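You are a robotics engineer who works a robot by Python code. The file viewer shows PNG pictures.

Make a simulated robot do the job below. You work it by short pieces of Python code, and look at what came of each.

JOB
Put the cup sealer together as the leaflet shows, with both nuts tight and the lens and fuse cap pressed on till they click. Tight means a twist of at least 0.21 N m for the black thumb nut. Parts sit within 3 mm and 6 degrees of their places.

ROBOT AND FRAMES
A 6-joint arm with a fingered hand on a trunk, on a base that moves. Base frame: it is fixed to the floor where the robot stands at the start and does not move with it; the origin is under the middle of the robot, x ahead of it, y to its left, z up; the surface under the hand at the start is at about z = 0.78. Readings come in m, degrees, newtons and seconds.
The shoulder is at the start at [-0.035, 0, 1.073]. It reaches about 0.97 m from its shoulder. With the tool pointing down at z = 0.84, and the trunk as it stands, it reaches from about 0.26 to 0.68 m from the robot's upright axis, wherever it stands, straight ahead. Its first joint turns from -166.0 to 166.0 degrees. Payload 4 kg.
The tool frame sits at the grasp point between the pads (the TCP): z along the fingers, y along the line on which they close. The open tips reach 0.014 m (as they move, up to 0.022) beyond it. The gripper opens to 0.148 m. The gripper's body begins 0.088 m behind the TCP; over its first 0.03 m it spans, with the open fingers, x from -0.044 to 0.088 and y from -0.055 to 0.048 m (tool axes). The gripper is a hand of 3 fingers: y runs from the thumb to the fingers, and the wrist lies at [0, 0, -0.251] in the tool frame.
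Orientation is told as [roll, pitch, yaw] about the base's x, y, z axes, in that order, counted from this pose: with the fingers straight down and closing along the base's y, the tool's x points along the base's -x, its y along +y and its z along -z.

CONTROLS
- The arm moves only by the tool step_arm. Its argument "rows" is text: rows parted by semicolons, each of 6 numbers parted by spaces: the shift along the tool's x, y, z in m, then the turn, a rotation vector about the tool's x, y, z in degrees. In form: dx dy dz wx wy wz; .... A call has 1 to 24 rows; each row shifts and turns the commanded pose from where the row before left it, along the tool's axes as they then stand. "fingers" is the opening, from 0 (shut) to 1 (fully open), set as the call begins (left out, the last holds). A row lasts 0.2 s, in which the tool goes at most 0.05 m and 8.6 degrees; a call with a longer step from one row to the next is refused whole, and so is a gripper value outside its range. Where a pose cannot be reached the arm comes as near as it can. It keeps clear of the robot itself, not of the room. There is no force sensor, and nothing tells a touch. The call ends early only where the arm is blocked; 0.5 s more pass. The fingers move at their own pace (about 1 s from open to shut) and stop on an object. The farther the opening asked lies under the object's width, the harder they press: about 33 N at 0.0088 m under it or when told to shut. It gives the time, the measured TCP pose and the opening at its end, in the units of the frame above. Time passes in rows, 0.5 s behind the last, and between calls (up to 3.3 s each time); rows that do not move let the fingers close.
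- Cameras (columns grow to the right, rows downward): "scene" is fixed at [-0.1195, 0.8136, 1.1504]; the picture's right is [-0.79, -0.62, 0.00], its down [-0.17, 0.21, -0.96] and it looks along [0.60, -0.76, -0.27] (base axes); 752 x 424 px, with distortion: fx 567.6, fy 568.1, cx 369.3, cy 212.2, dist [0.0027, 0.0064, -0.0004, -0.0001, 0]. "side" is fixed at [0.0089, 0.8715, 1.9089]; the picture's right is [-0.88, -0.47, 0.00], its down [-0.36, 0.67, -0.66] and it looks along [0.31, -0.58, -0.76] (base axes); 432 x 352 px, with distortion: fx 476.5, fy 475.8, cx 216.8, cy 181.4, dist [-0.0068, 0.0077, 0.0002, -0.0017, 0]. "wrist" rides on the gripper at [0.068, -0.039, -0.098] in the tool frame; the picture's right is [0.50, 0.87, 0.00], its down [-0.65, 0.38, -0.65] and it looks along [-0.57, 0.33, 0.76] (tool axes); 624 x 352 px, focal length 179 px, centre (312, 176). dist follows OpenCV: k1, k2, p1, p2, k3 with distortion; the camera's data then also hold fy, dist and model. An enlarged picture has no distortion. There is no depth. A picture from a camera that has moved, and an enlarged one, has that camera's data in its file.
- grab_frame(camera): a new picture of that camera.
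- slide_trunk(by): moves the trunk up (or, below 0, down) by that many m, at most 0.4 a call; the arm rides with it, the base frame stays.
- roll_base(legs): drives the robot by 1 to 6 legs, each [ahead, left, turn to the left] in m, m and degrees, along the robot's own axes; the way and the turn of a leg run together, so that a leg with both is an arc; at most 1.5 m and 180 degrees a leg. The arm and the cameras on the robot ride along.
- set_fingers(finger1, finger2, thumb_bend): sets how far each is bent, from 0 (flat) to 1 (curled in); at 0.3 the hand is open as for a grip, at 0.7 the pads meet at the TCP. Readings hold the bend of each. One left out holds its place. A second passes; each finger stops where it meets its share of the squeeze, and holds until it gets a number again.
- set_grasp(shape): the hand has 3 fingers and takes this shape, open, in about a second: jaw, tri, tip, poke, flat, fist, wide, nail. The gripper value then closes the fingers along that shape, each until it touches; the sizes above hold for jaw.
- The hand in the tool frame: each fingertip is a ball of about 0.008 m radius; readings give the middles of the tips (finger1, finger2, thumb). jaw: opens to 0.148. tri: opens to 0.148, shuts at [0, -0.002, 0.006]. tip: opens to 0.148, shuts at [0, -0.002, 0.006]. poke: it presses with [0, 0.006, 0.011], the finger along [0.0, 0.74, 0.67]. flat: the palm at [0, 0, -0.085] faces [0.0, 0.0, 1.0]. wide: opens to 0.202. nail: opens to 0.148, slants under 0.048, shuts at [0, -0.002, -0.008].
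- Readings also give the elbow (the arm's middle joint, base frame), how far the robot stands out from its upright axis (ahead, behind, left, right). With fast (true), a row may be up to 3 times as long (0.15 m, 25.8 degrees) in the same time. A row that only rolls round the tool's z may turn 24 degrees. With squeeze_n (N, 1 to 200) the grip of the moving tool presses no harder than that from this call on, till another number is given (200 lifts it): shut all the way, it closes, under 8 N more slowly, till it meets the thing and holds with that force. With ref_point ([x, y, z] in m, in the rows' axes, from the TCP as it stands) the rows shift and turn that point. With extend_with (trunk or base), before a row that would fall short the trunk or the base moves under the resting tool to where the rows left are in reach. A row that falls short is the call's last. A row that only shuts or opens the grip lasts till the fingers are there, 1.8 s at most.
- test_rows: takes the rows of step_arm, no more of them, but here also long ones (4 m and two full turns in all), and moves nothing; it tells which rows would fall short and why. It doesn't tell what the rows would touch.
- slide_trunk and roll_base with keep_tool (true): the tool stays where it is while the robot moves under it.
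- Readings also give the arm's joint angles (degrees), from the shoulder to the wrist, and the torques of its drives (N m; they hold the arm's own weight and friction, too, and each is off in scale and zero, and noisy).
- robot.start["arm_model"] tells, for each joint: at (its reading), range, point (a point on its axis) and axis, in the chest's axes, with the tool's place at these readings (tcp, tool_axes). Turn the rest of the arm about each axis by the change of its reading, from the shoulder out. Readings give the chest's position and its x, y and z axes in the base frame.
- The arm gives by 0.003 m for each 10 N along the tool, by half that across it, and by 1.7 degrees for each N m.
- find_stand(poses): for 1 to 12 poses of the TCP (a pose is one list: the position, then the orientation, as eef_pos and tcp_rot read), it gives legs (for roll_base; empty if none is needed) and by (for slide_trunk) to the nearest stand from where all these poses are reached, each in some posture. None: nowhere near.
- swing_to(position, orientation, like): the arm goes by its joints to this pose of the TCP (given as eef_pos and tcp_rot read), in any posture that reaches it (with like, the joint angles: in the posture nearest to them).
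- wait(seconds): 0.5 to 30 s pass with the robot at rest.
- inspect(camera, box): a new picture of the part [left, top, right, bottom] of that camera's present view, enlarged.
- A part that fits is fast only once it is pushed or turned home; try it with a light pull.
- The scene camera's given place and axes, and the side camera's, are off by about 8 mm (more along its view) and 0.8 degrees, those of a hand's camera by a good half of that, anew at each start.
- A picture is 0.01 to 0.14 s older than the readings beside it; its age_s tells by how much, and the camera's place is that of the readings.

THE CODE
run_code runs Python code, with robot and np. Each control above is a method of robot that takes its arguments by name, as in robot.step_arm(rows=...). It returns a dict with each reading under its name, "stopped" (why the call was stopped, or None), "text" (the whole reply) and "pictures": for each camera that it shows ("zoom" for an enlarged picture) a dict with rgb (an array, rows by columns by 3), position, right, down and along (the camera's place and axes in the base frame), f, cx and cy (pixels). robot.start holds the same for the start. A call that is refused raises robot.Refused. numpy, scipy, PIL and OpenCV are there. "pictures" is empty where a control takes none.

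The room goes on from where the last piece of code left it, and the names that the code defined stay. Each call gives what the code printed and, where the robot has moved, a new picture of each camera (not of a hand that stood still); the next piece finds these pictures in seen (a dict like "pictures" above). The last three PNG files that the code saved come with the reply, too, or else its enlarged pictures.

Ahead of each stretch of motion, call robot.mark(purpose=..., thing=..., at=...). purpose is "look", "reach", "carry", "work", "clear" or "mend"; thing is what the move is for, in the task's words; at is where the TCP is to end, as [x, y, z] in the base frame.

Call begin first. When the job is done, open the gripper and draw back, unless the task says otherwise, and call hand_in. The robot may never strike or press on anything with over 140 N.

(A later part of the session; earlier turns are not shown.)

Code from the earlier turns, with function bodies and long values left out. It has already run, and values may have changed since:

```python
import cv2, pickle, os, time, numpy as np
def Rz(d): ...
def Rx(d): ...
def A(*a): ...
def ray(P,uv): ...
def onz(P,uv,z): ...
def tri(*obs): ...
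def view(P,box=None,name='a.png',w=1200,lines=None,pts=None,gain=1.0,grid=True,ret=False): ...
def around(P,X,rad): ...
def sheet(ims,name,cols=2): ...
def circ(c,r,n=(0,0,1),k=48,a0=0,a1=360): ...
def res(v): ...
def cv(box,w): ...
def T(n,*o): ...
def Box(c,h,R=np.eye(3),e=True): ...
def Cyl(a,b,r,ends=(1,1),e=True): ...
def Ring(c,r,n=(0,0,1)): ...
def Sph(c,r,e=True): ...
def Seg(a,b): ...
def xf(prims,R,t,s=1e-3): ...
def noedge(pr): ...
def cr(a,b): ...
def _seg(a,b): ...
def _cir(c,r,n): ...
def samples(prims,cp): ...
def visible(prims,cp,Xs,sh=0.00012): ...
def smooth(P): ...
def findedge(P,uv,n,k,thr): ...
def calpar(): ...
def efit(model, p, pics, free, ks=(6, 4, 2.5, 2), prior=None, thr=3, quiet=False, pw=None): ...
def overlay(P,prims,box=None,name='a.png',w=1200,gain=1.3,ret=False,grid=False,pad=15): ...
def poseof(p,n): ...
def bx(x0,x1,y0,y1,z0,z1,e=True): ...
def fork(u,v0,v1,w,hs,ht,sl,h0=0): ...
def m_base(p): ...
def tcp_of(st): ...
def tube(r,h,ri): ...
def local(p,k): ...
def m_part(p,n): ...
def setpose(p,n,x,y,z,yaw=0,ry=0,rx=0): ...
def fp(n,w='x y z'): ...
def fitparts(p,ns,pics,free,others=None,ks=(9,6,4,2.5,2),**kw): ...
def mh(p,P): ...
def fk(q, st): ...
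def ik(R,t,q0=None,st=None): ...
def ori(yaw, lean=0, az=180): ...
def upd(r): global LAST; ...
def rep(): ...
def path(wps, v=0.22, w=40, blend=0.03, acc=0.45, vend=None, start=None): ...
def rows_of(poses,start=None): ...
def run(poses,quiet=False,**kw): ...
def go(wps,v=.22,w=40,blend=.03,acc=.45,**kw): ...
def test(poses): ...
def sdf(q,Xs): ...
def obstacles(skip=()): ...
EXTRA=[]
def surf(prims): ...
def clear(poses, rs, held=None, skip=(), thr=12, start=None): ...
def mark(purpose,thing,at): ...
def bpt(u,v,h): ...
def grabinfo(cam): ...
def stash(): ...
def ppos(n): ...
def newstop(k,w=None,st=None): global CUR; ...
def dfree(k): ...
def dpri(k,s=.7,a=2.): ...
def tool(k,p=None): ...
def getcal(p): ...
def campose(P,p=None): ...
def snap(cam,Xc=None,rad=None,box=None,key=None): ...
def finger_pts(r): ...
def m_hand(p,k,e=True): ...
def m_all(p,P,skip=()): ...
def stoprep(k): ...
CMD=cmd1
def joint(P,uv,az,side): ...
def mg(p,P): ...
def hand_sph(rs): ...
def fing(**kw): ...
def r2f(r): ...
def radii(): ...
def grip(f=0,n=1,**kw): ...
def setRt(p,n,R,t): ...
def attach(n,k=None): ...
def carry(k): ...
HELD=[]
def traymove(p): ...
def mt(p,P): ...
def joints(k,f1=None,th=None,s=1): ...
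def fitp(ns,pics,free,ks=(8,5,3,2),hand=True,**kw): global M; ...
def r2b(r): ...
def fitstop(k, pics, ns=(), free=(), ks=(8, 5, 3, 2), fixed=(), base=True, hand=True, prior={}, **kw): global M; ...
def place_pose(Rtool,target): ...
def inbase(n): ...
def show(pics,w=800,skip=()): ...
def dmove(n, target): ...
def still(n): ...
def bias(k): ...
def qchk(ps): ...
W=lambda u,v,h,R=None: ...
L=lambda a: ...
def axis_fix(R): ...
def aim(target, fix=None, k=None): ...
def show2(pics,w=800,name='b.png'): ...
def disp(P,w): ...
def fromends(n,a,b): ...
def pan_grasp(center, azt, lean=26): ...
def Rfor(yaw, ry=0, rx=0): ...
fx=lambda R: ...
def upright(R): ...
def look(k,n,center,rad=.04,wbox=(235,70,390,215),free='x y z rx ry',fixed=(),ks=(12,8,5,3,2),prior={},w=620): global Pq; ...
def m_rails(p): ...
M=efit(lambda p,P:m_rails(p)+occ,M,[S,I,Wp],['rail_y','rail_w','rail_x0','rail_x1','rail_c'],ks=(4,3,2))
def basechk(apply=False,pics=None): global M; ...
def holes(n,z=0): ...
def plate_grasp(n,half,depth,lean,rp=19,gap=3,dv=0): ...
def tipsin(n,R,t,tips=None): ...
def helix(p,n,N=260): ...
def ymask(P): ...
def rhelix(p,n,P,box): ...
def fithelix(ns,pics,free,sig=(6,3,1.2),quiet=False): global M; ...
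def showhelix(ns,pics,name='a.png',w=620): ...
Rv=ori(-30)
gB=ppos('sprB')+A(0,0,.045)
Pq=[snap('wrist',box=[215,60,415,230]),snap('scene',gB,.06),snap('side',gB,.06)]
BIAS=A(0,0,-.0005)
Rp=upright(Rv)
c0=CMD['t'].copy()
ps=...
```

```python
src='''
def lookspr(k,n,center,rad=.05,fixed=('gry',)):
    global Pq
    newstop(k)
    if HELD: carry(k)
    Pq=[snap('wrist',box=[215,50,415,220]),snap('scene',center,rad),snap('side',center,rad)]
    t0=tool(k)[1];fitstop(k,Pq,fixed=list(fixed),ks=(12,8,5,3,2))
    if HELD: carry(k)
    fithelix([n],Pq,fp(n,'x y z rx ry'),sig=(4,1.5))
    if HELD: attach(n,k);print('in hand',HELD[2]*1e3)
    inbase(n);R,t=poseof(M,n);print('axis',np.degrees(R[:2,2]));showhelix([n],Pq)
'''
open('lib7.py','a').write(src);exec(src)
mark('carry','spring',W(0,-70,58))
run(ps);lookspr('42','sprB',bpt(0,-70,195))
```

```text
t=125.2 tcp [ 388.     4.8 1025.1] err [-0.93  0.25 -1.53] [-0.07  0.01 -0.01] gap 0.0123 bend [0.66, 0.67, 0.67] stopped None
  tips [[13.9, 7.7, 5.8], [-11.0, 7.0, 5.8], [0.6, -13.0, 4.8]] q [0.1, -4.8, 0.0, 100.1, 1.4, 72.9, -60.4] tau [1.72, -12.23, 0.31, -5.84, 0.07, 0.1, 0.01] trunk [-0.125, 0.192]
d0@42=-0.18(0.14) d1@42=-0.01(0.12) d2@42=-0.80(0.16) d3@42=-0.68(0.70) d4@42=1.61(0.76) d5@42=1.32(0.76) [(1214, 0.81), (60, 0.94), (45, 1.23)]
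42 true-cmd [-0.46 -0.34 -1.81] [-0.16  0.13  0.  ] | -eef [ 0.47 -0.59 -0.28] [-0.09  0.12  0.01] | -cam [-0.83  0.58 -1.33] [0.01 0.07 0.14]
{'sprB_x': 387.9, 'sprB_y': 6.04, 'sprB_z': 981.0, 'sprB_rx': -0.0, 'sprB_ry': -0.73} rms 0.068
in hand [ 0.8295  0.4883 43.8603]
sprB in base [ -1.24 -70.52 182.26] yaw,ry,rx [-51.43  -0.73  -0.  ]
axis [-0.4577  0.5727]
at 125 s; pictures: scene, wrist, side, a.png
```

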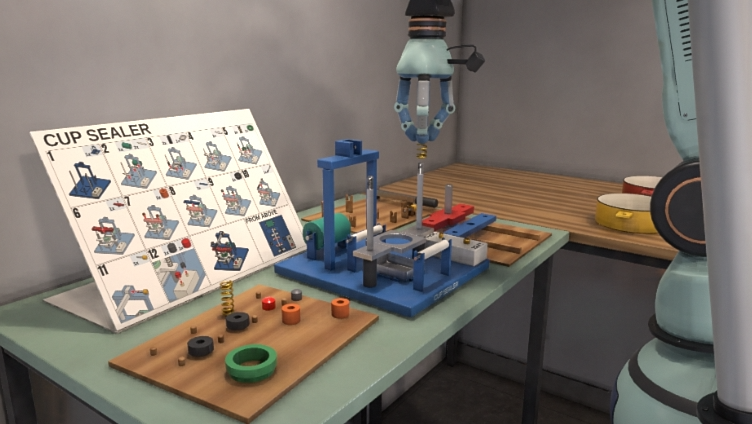

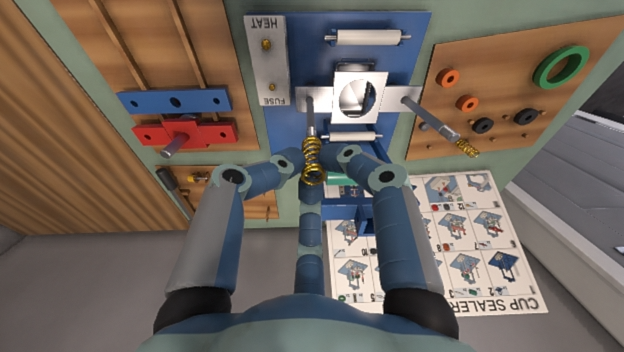

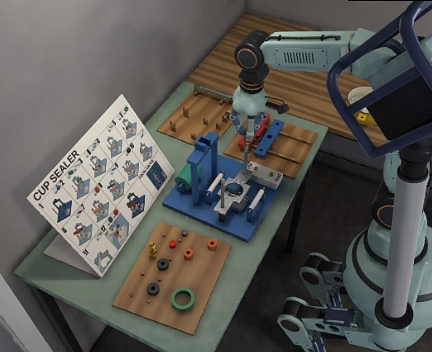

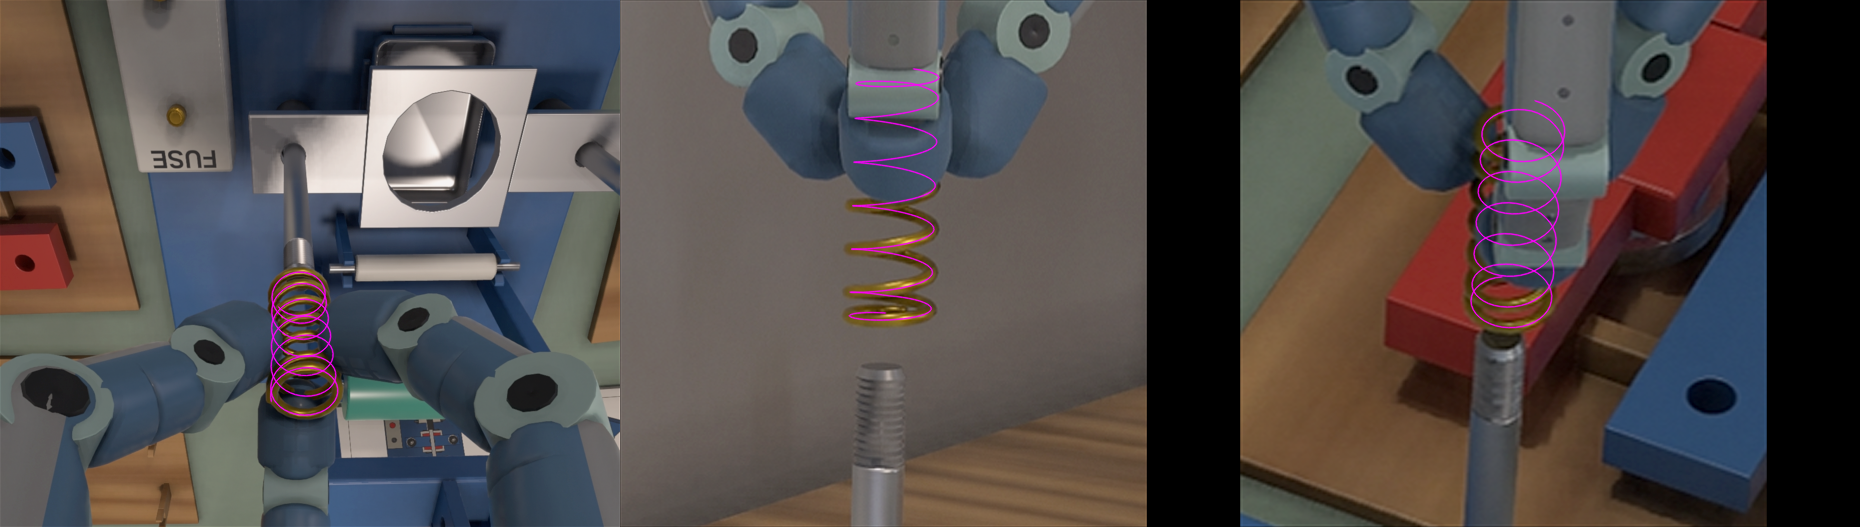

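```python
t1,R1=aim((0.2,-69.9,179),upright);t2,_=aim((0.2,-69.9,160),upright)
go([(t1,R1),(t2,R1)],v=.035,blend=.002)
lookspr('43','sprB',bpt(0,-70,180))
```

```text
t=126.3 tcp [ 391.     5.6 1003.7] err [ 0.28  0.86 -0.65] [-0.12  0.06 -0.11] gap 0.0123 bend [0.66, 0.67, 0.67] stopped None
  tips [[13.9, 7.7, 5.8], [-11.0, 7.0, 5.8], [0.6, -13.0, 4.8]] q [0.4, -3.5, 0.0, 102.2, 2.1, 70.0, -61.0] tau [2.21, -13.09, 0.18, -5.67, 0.23, -0.06, -0.03] trunk [-0.125, 0.192]
d0@43=0.48(0.16) d1@43=0.65(0.20) d2@43=-0.53(0.18) d3@43=-1.33(1.13) d4@43=2.08(0.92) d5@43=1.32(0.77) [(1084, 0.88), (66, 0.83), (51, 0.87)]
43 true-cmd [-0.    0.52 -0.99] [-0.19  0.25 -0.01] | -eef [-0.28 -0.34 -0.35] [-0.07  0.19  0.1 ] | -cam [ 1.25  1.64 -0.71] [-0.08  0.05  0.05]
{'sprB_x': 389.61, 'sprB_y': 7.35, 'sprB_z': 959.26, 'sprB_rx': -0.87, 'sprB_ry': 0.14} rms 0.104
in hand [ 0.8236  0.3016 44.1493]
sprB in base [  0.47 -69.22 160.52] yaw,ry,rx [-51.44   0.14  -0.87]
axis [0.762  0.4345]
at 126 s; pictures: scene, wrist, side, a.png
```

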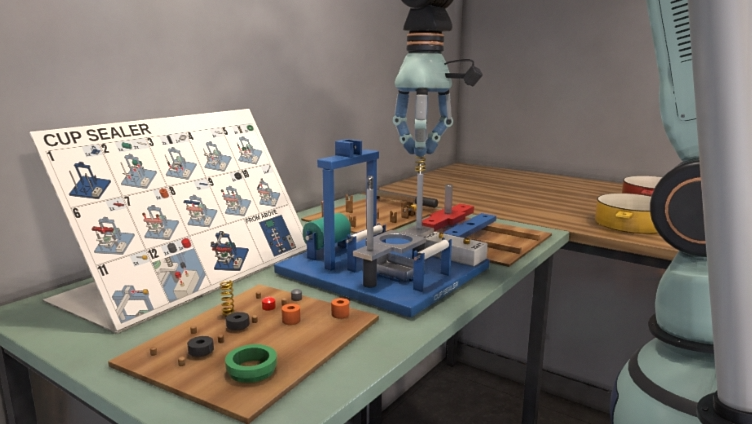

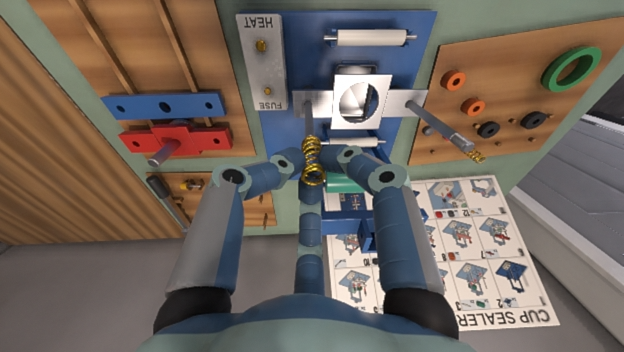

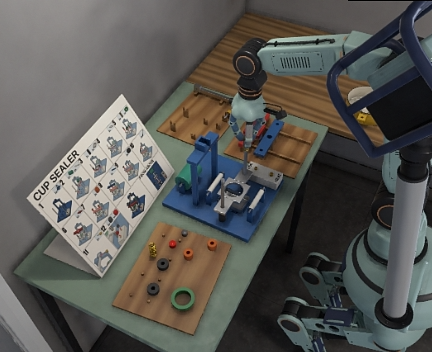

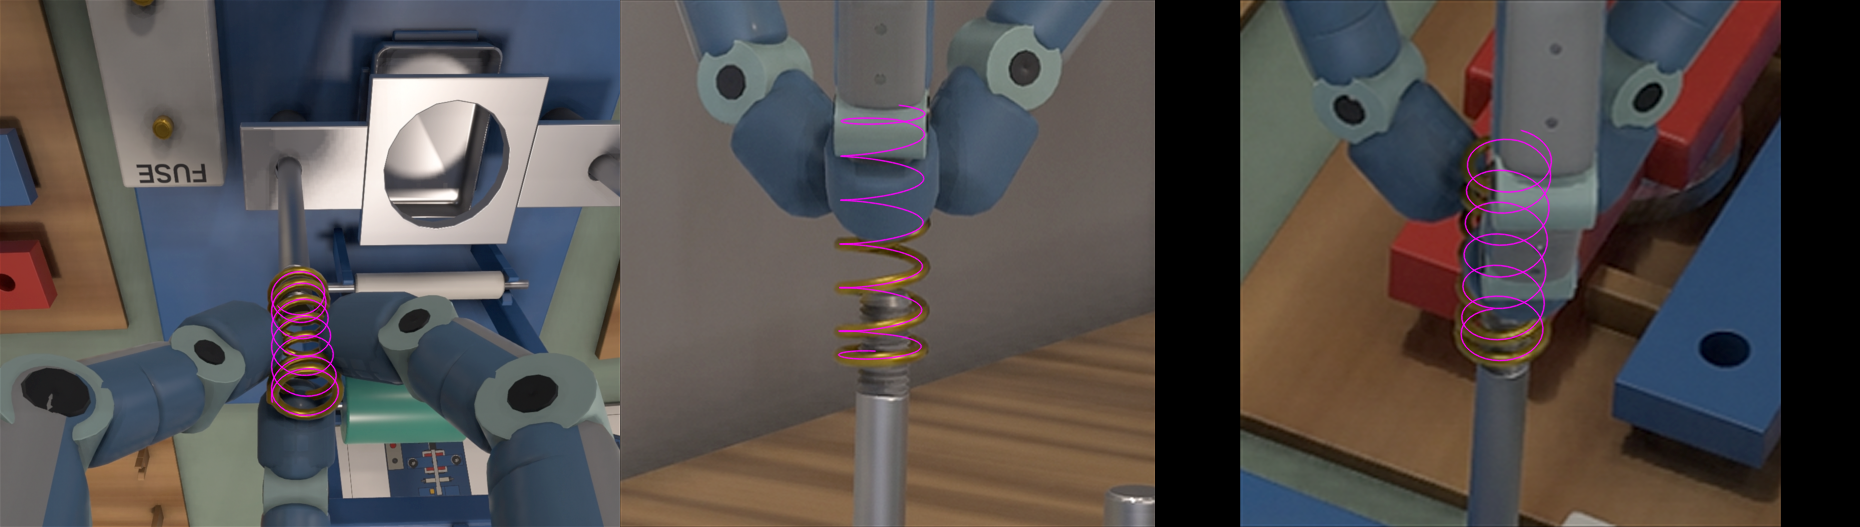

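```python
t1,_=aim((0,-70,148));t2,R1=aim((0,-70,60))
ps=path([(t1,R1,.04),(t2,R1,.08)],blend=.002)
clear([(t+bias('43'),R) for t,R in ps],radii(),thr=15,skip=['sprB'])
run(ps)
mark('clear','spring',t2)
grip(r2f(27));HELD.clear();setRt(M,'sprB',Rz(-51),bpt(0,-70,57.4))
lookspr('44','sprB',bpt(0,-70,85))
gA=ppos('sprA')+A(0,0,.045);hov=gA+A(0,0,.035);c0=CMD['t'].copy()
ps=path([(c0+A(0,0,.03),None,.15),(bpt(0,-70,222),Rv),(bpt(20,120,222),Rv),(gA+A(-.005,-.005,.07),Rv),(hov,Rv)],blend=[.01,.025,.06,.02])
clear(ps,radii(),thr=22);qchk(ps)
```

```text
rows 8 near: ['base40/pad30 0.4 @4.0', 'base41/pad30 0.6 @3.5']
t=128.3 tcp [390.7   4.6 903. ] err [ 0.45  0.64 -0.83] [-0.12  0.06 -0.11] gap 0.0117 bend [0.66, 0.67, 0.67] stopped None
  tips [[13.9, 7.7, 5.8], [-12.4, 7.2, 6.8], [0.5, -12.9, 6.5]] q [0.5, 2.2, 0.0, 112.5, 2.5, 53.9, -61.9] tau [2.38, -15.07, 0.18, -5.88, 0.1, -0.12, -0.05] trunk [-0.125, 0.192]
t=129.6 tcp [390.6   4.6 903.1] err [ 0.35  0.64 -0.73] [-0.12  0.06 -0.11] gap 0.0368 bend [0.6, 0.6, 0.6] stopped None
  tips [[23.3, 11.9, 5.8], [-23.7, 13.1, 6.0], [-0.1, -27.1, 5.4]] q [0.5, 2.2, 0.0, 112.5, 2.5, 53.9, -61.9] tau [1.76, -14.04, 0.08, -4.82, 0.16, 0.04, -0.07] trunk [-0.125, 0.192]
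d0@44=0.18(0.07) d1@44=0.49(0.09) d2@44=0.19(0.12) d3@44=-0.40(1.01) d4@44=-0.04(0.88) d5@44=0.83(0.61) [(927, 0.8), (73, 0.79), (60, 0.74)]
44 true-cmd [-0.56 -0.06 -1.15] [-0.15  0.09 -0.02] | -eef [-0.92 -0.7  -0.42] [-0.03  0.03  0.09] | -cam [1.28 1.67 0.81] [-0.02 -0.03  0.01]
{'sprB_x': 389.14, 'sprB_y': 7.18, 'sprB_z': 856.34, 'sprB_rx': 0.15, 'sprB_ry': 0.07} rms 0.233
sprB in base [ -0.   -69.39  57.6 ] yaw,ry,rx [-51.21   0.07   0.15]
axis [-0.0764 -0.1505]
rows 15 near: ['sprB/pad30 5.9 @0.5', 'base40/pad30 10.4 @0.5', 'base41/pad30 11.4 @2.5', 'base80/knuckle150 14.8 @1.5', 'base76/knuckle150 19.6 @0.5', 'sprA/pad30 19.6 @15.0']
q min [-34.  -4.  -0.  64.  -7.  56. -62.   0.] max [  1.  36.   0. 112.   3.  74. -24.   0.] max step [6. 6. 0. 7. 1. 6. 7. 0.]
at 130 s; pictures: scene, wrist, side, a.png
```

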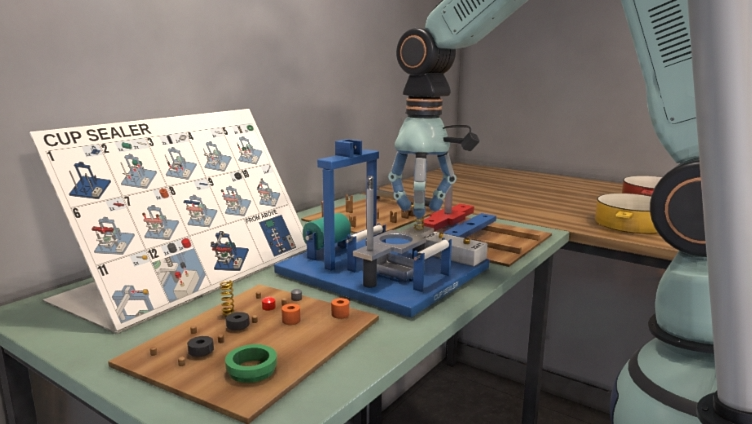

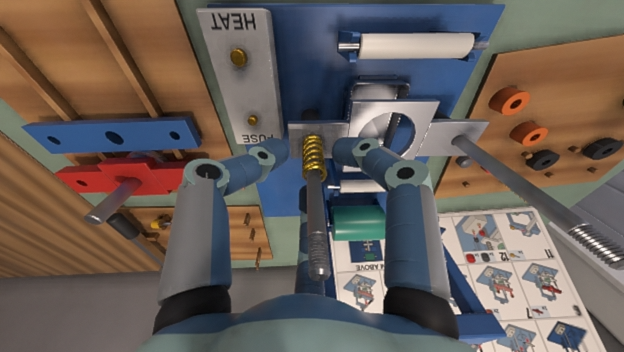

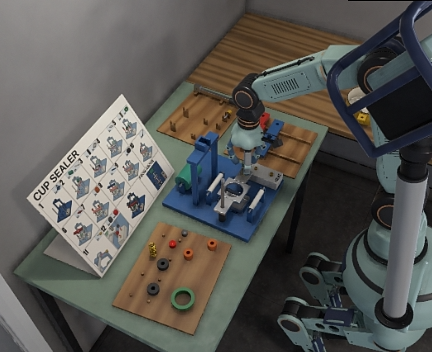

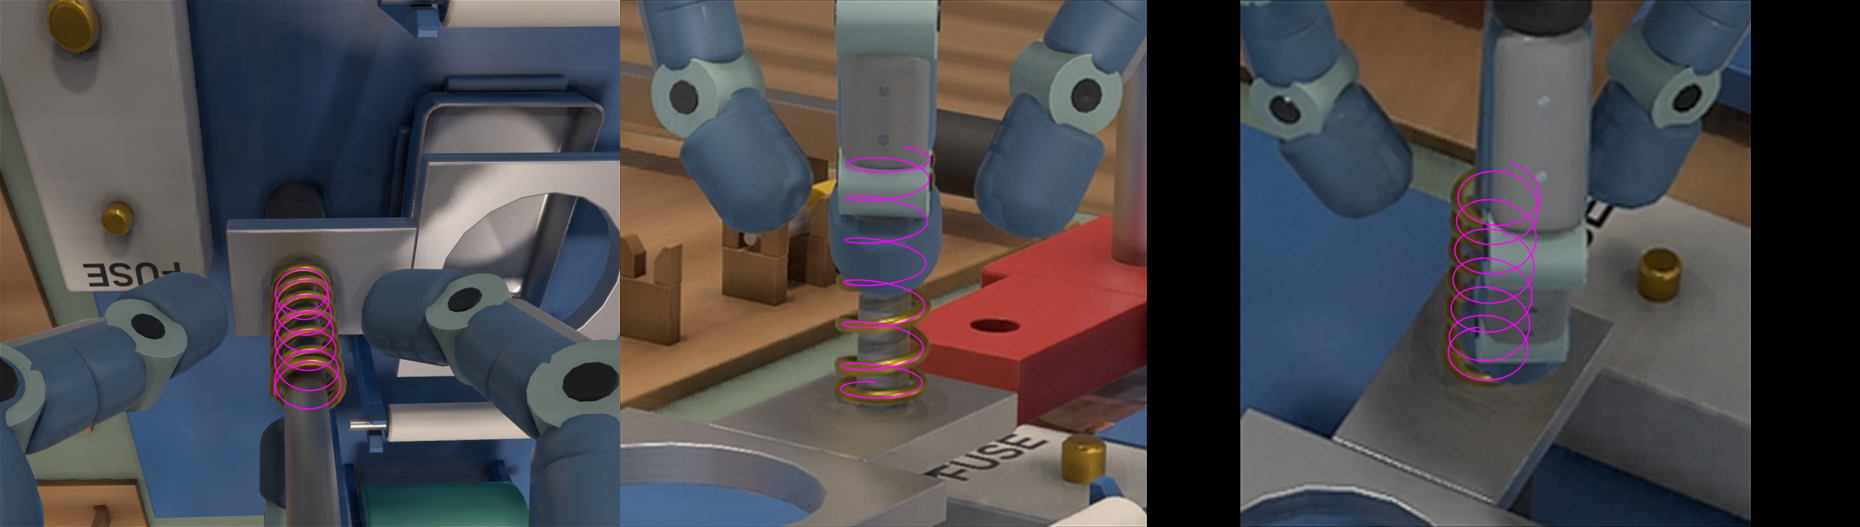

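```python
bS=A(-2.0,1.2,-1.8)*1e-3
ps=path([(c0+A(0,0,.03),None,.15),(bpt(0,-70,222),Rv),(bpt(20,120,222),Rv),(gA+A(0,0,.075)-bS,Rv),(gA+A(0,0,.02)-bS,Rv,.15),(gA-bS,Rv,.06)],blend=[.01,.025,.06,.03,.005])
clear([(t+bS,R) for t,R in ps[6:]],radii(),thr=22,start=ps[5])
mark('reach','spring',gA);run(ps)
newstop('45')
Pq=[snap('wrist',box=[215,60,415,230]),snap('scene',gA,.06),snap('side',gA,.06)]
fitstop('45',Pq,fixed=['nutB','nutA','lens','cap','slA','slB'],ks=(12,8,5,3,2))
fithelix(['sprA'],Pq,fp('sprA','x y'),sig=(2,));gA=ppos('sprA')+A(0,0,.045)
print((tool('45')[1]-gA)*1e3,radii());show2(Pq,w=600)
```

```text
rows 11 near: ['sprA/pad30 9.0 @11.0', 'nutB/pad30 16.6 @11.0']
t=133.4 tcp [504.7 334.8 831.2] err [ 0.57  0.2  -2.1 ] [-0.04  0.14 -0.2 ] gap 0.0379 bend [0.6, 0.6, 0.6] stopped None
  tips [[23.3, 11.9, 5.8], [-23.7, 13.1, 6.0], [-0.1, -27.1, 5.4]] q [-33.4, 38.8, 0.0, 66.0, -7.2, 65.5, -24.0] tau [-0.64, -23.99, 0.28, -5.32, 0.18, -0.04, -0.01] trunk [-0.125, 0.192]
d0@45=-0.30(0.09) d1@45=-0.68(0.09) d2@45=-0.40(0.18) d3@45=-0.00(1.75) d4@45=0.11(1.86) d5@45=-0.54(1.30) [(260, 0.69), (63, 0.76), (58, 0.38)]
45 true-cmd [ 0.17 -1.   -1.48] [-0.06  0.1  -0.2 ] | -eef [-0.39 -1.19  0.62] [-0.02 -0.04 -0.  ] | -cam [-0.2  -0.17 -1.42] [ 0.02  0.05 -0.06]
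{'sprA_x': 501.81, 'sprA_y': 335.48} rms 0.137
[ 2.4937 -1.8768  0.3219] [26.2, 27.1, 27.1]
at 133 s; pictures: scene, wrist, side, b.png
```

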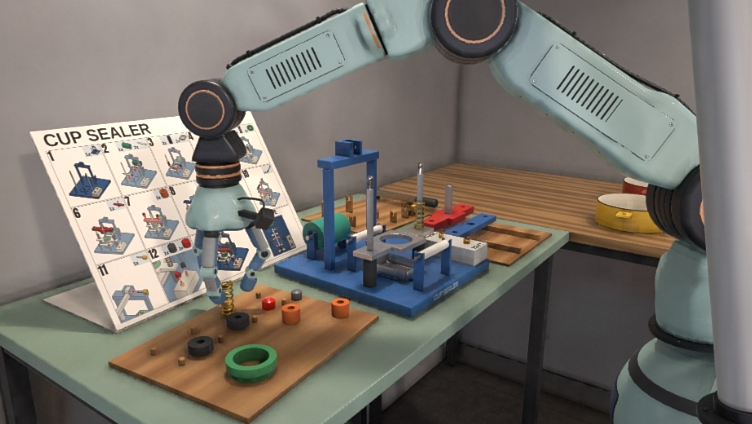

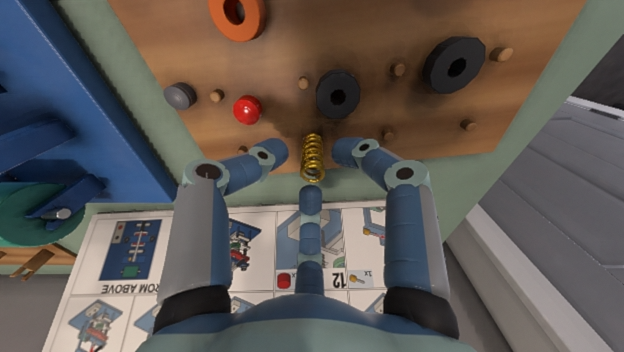

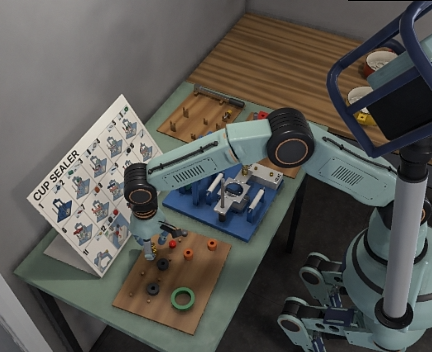

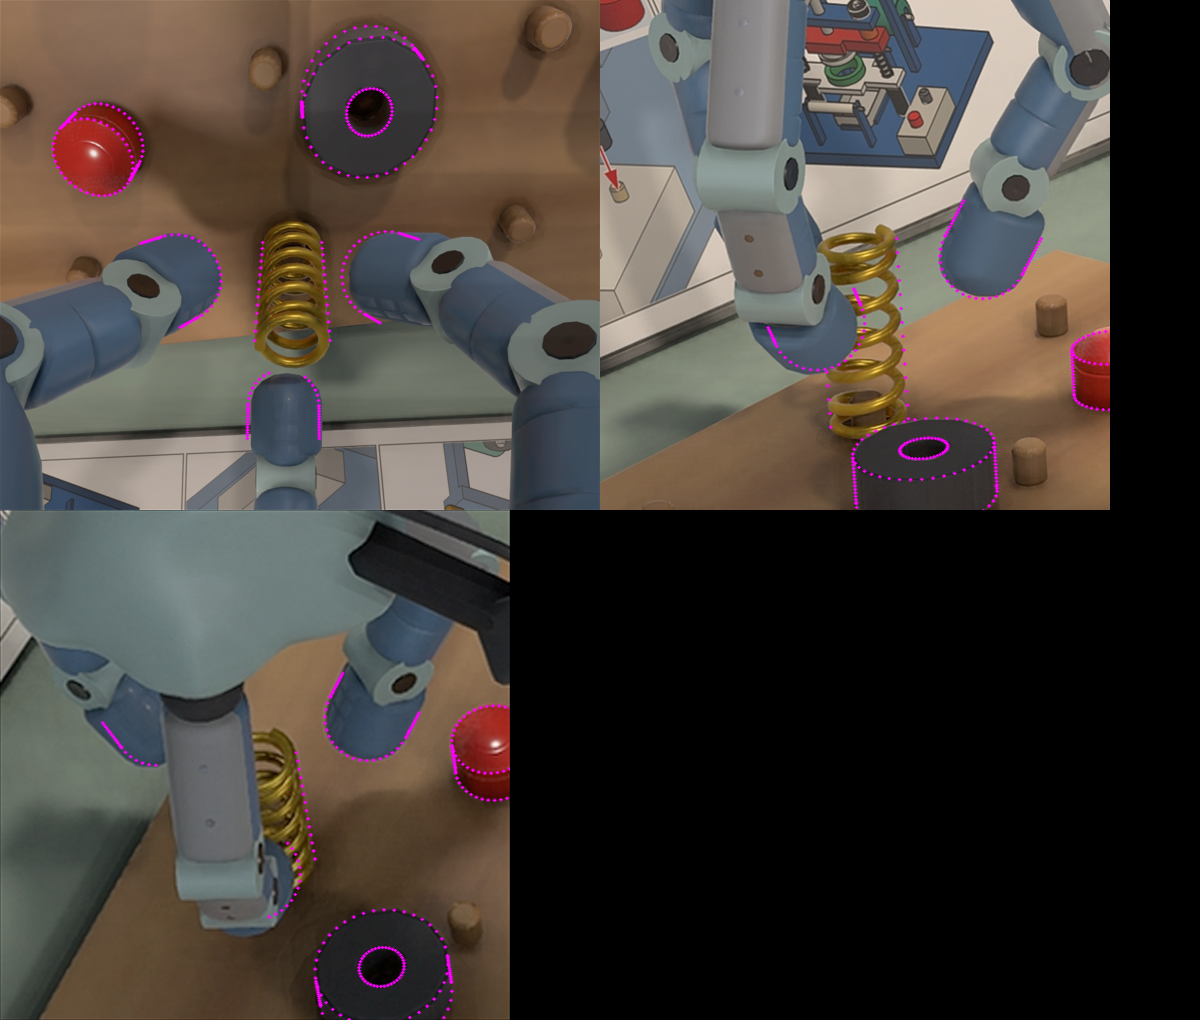

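```python
run([(CMD['t']+A(-2.3,1.7,0)*1e-3,Rv)],quiet=True)
grip(0,squeeze_n=10);print(radii())
newstop('46')
Pq=[snap('wrist',box=[215,60,415,230]),snap('scene',gA,.06),snap('side',gA,.06)]
fitstop('46',Pq,fixed=['nutB','nutA','lens','cap','slA','slB'],ks=(12,8,5,3,2))
fithelix(['sprA'],Pq,fp('sprA','x y z rx ry'),sig=(4,1.5))
attach('sprA','46');print(HELD[2]*1e3,np.degrees(HELD[1][:,2]));showhelix(['sprA'],Pq)
BIAS=A(0,0,-.001);Rp=upright(Rv);c0=CMD['t'].copy()
ps=path([(c0+A(0,0,.025),None,.08),(W(85,215,160),Rp),(W(0,70,208),Rp),(W(0,70,182),Rp,.07)],blend=[.01,.06,.015])
clear([(t+BIAS,R) for t,R in ps],radii(),HELD,thr=22);qchk(ps)
```

```text
t=135.4 tcp [501.5 335.9 831.8] err [-0.33 -0.4  -1.5 ] [ 0.05  0.09 -0.2 ] gap 0.0136 bend [0.66, 0.66, 0.67] stopped None
  tips [[13.5, 9.0, 5.9], [-12.2, 8.0, 4.6], [-0.6, -12.4, 6.6]] q [-33.7, 38.6, 0.0, 66.5, -7.2, 65.3, -23.7] tau [-0.6, -24.26, 0.57, -5.74, 0.08, 0.03, 0.0] trunk [-0.125, 0.192]
[16.2, 14.6, 12.4]
d0@46=0.53(0.09) d1@46=0.32(0.09) d2@46=0.32(0.18) d3@46=0.11(1.76) d4@46=0.09(1.91) d5@46=-0.36(1.32) [(244, 0.64), (36, 0.99), (40, 0.64)]
46 true-cmd [ 0.63 -0.43 -1.67] [ 0.01  0.11 -0.2 ] | -eef [ 0.97 -0.02 -0.17] [-0.04  0.02 -0.  ] | -cam [0.09 0.66 0.8 ] [ 0.05 -0.01 -0.04]
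{'sprA_x': 503.29, 'sprA_y': 337.02, 'sprA_z': 787.4, 'sprA_rx': -0.33, 'sprA_ry': -0.17} rms 0.158
[-0.2149  1.4335 44.2315] [  0.0932   0.33   -57.2948]
rows 13 near: ['table/HELD 10.0 @0.5', 'base1/HELD 13.3 @13.0']
q min [-34.  -1.  -0.  66.  -7.  66. -37.   0.] max [-22.  38.  -0.  96.  -4.  79. -24.   0.] max step [3. 6. 0. 7. 1. 4. 3. 0.]
at 135 s; pictures: scene, wrist, side, a.png
```

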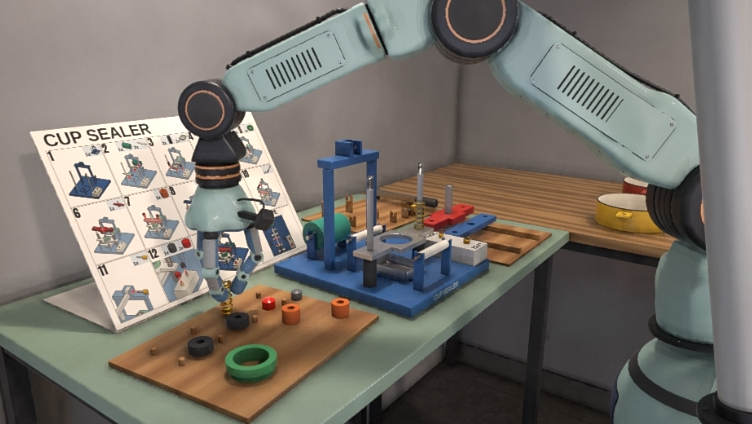

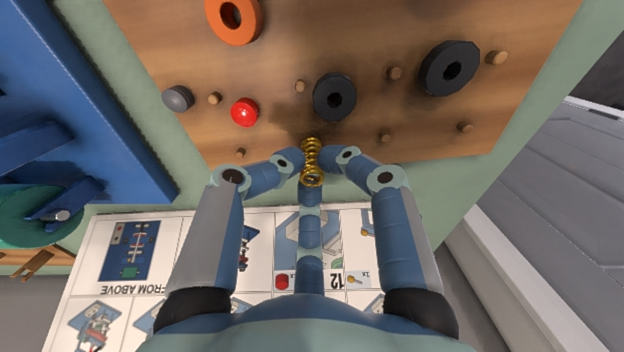

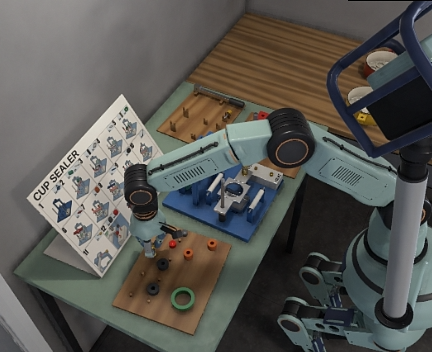

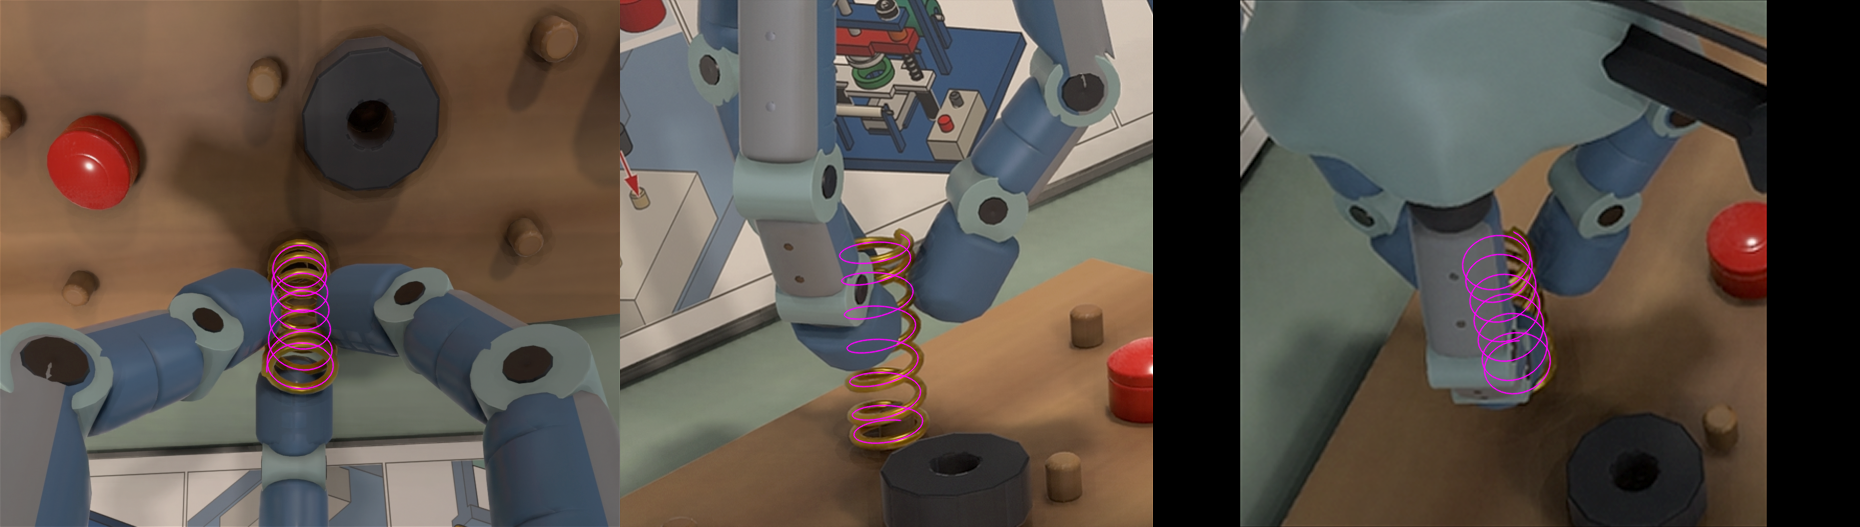

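```python
mark('carry','spring',W(0,70,58))
run(ps);lookspr('47','sprA',bpt(0,70,195))
```

```text
t=138.5 tcp [ 387.2  144.7 1026.7] err [-0.47 -0.48  0.74] [-0.28  0.17 -0.2 ] gap 0.0131 bend [0.66, 0.67, 0.67] stopped None
  tips [[13.1, 7.0, 6.5], [-12.2, 8.0, 4.6], [0.8, -11.6, 5.9]] q [-22.4, -0.8, 0.0, 95.8, -4.7, 74.0, -36.5] tau [0.93, -13.85, 0.42, -6.03, 0.14, 0.01, -0.02] trunk [-0.125, 0.192]
d0@47=0.24(0.16) d1@47=0.19(0.13) d2@47=-0.30(0.14) d3@47=-0.88(0.71) d4@47=2.33(0.83) d5@47=-0.47(0.79) [(1049, 0.63), (71, 0.73), (39, 0.85)]
47 true-cmd [-0.83 -0.68 -0.45] [-0.38  0.29 -0.23] | -eef [-0.36 -0.2  -1.19] [-0.1   0.11 -0.03] | -cam [0.84 0.57 0.58] [ 0.    0.15 -0.02]
{'sprA_x': 387.68, 'sprA_y': 145.42, 'sprA_z': 981.68, 'sprA_rx': -0.43, 'sprA_ry': -0.97} rms 0.071
in hand [-0.383   1.3256 43.8254]
sprA in base [ -0.96  68.85 182.94] yaw,ry,rx [-59.16  -0.97  -0.43]
axis [-0.1285  1.0541]
at 139 s; pictures: scene, wrist, side, a.png
```

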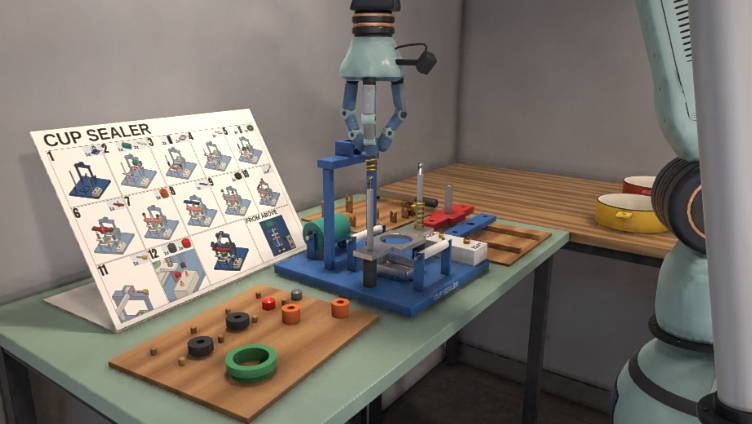

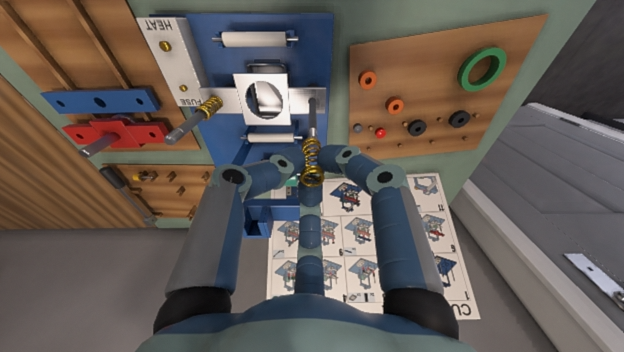

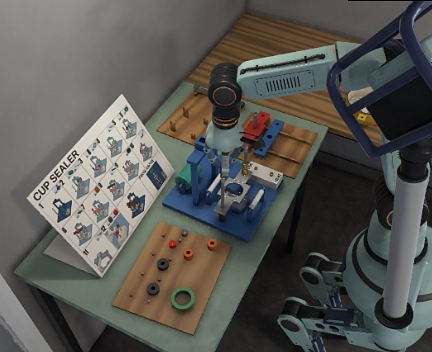

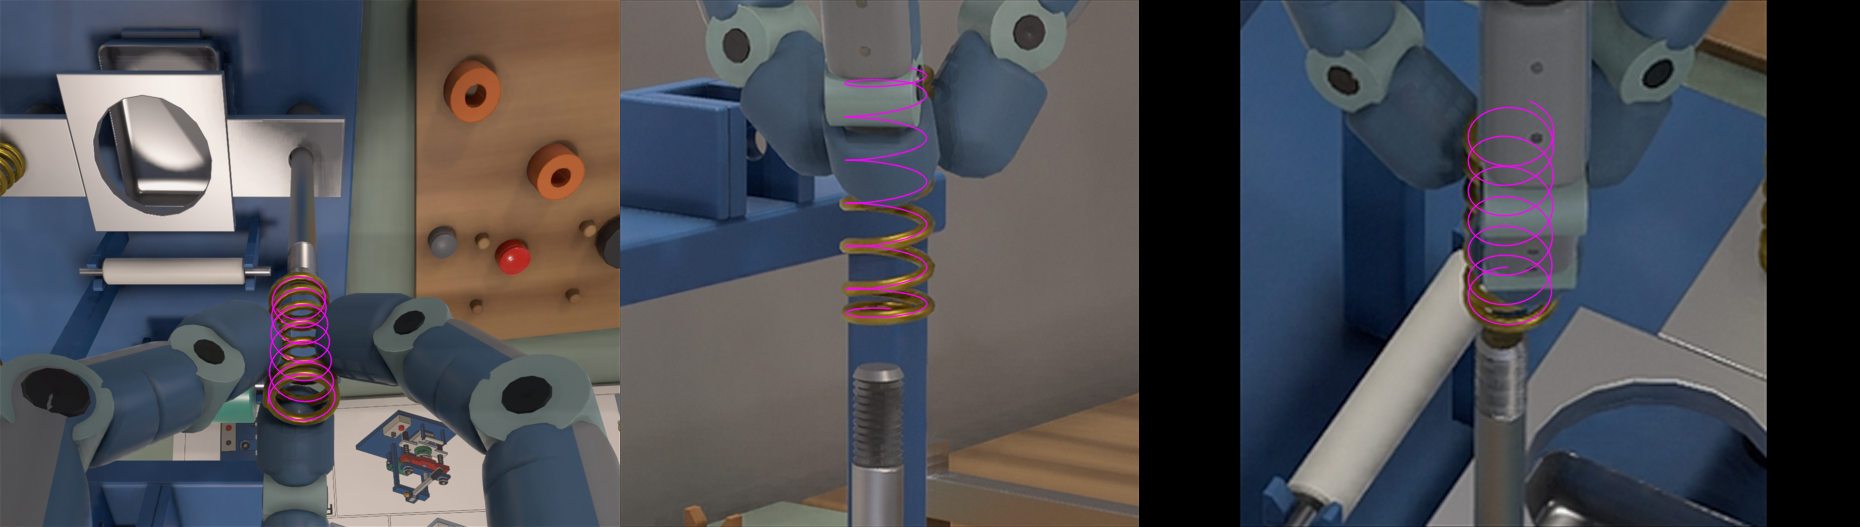

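```python
t1,R1=aim((0.1,70,179),upright);t2,_=aim((0.1,70,150),upright);t3,_=aim((0,70,60),upright)
go([(t1,R1,.035),(t2,R1,.04),(t3,R1,.08)],blend=.002)
lookspr('48','sprA',bpt(0,70,85))
```

```text
t=141.1 tcp [389.1 145.8 902.3] err [ 0.37  0.28 -0.69] [-0.27 -0.11 -0.1 ] gap 0.0125 bend [0.66, 0.67, 0.67] stopped None
  tips [[13.1, 7.0, 6.5], [-11.5, 7.7, 5.3], [0.8, -11.6, 5.9]] q [-20.4, 5.5, 0.0, 108.9, -3.8, 54.1, -37.7] tau [0.96, -15.78, 0.36, -5.35, 0.17, -0.26, -0.01] trunk [-0.125, 0.192]
d0@48=-0.16(0.12) d1@48=0.24(0.10) d2@48=-0.06(0.17) d3@48=-0.94(1.22) d4@48=0.76(1.33) d5@48=0.45(0.80) [(555, 0.81), (64, 1.02), (31, 1.64)]
48 true-cmd [-0.17 -0.62 -1.42] [-0.26 -0.05 -0.1 ] | -eef [-0.54 -0.9  -0.72] [0.01 0.06 0.01] | -cam [0.21 1.37 0.61] [-0.11  0.03  0.04]
{'sprA_x': 389.07, 'sprA_y': 146.85, 'sprA_z': 857.53, 'sprA_rx': 0.14, 'sprA_ry': 0.03} rms 0.113
in hand [ 0.1063  1.1937 44.0791]
sprA in base [ 0.43 70.28 58.79] yaw,ry,rx [-59.03   0.03   0.14]
axis [-0.1004 -0.1002]
at 141 s; pictures: scene, wrist, side, a.png
```

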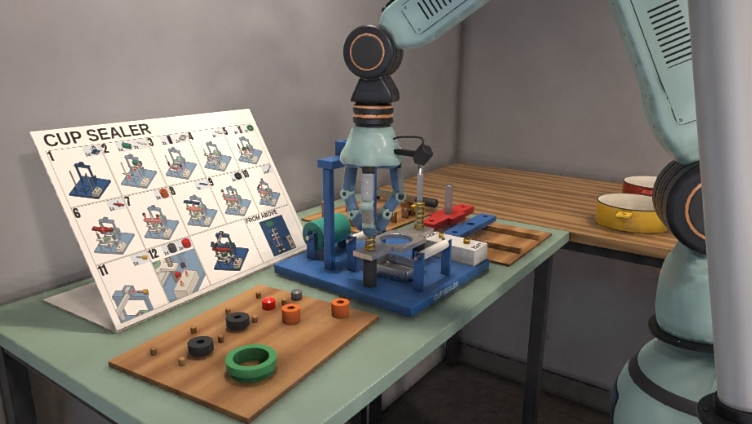

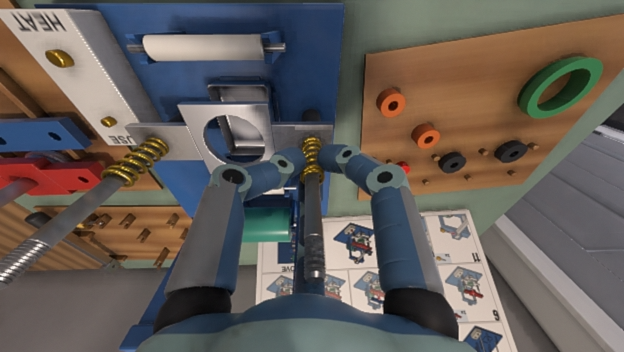

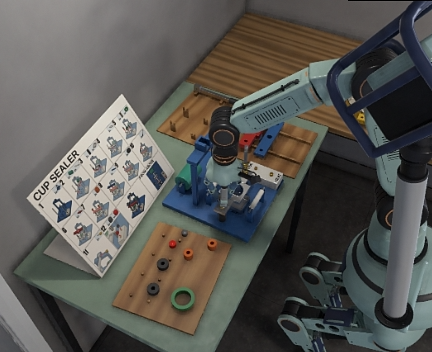

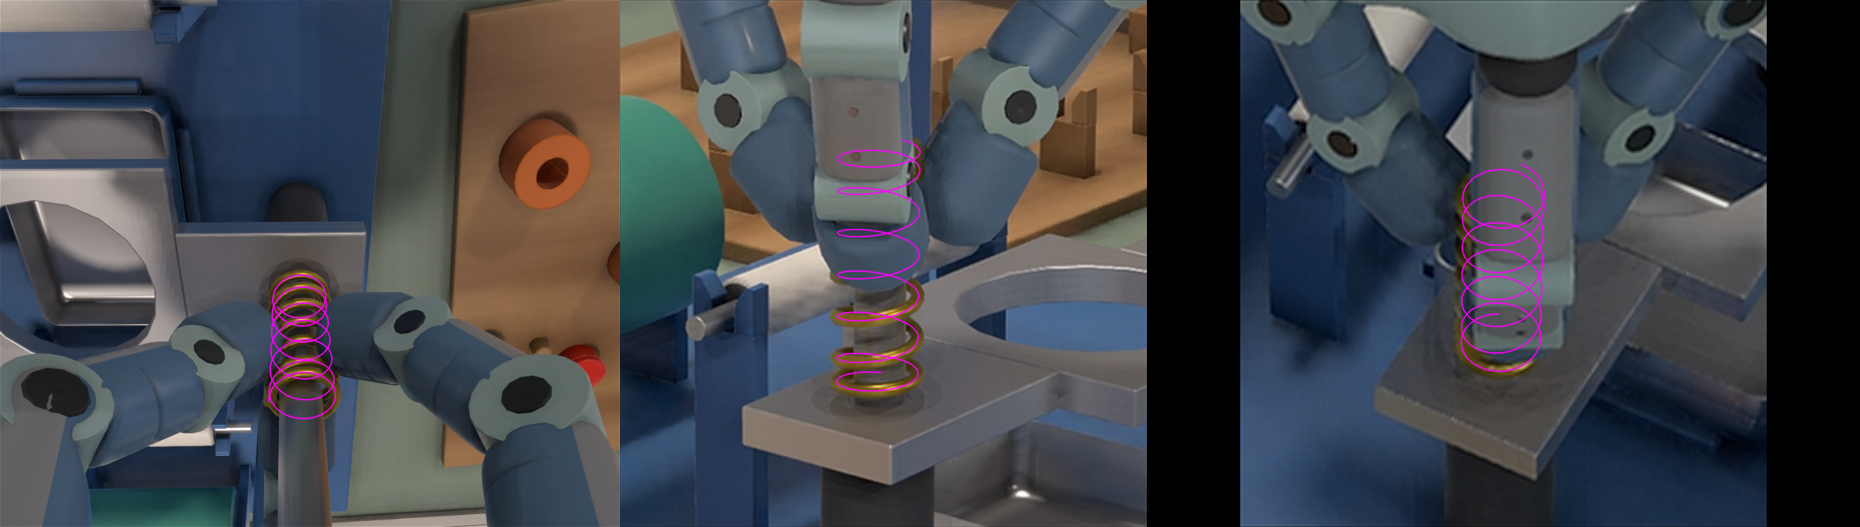

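```python
c=A(.43,.35,.79)
Pt=[snap('scene',box=[105,280,385,420],key='a1'),snap('side',c,.16,key='a2'),snap('wrist',box=[365,50,620,205],key='a3')]
view(Pt[0],name='a.png',w=1500);view(Pt[1],name='b.png',w=1100);view(Pt[2],name='c.png',w=1400)
print([P['rgb'].shape for P in Pt],len(EXTRA))
```

```text
[(840, 1680, 3), (720, 720, 3), (930, 1530, 3)] 2
at 141 s; pictures: a.png, b.png, c.png
```

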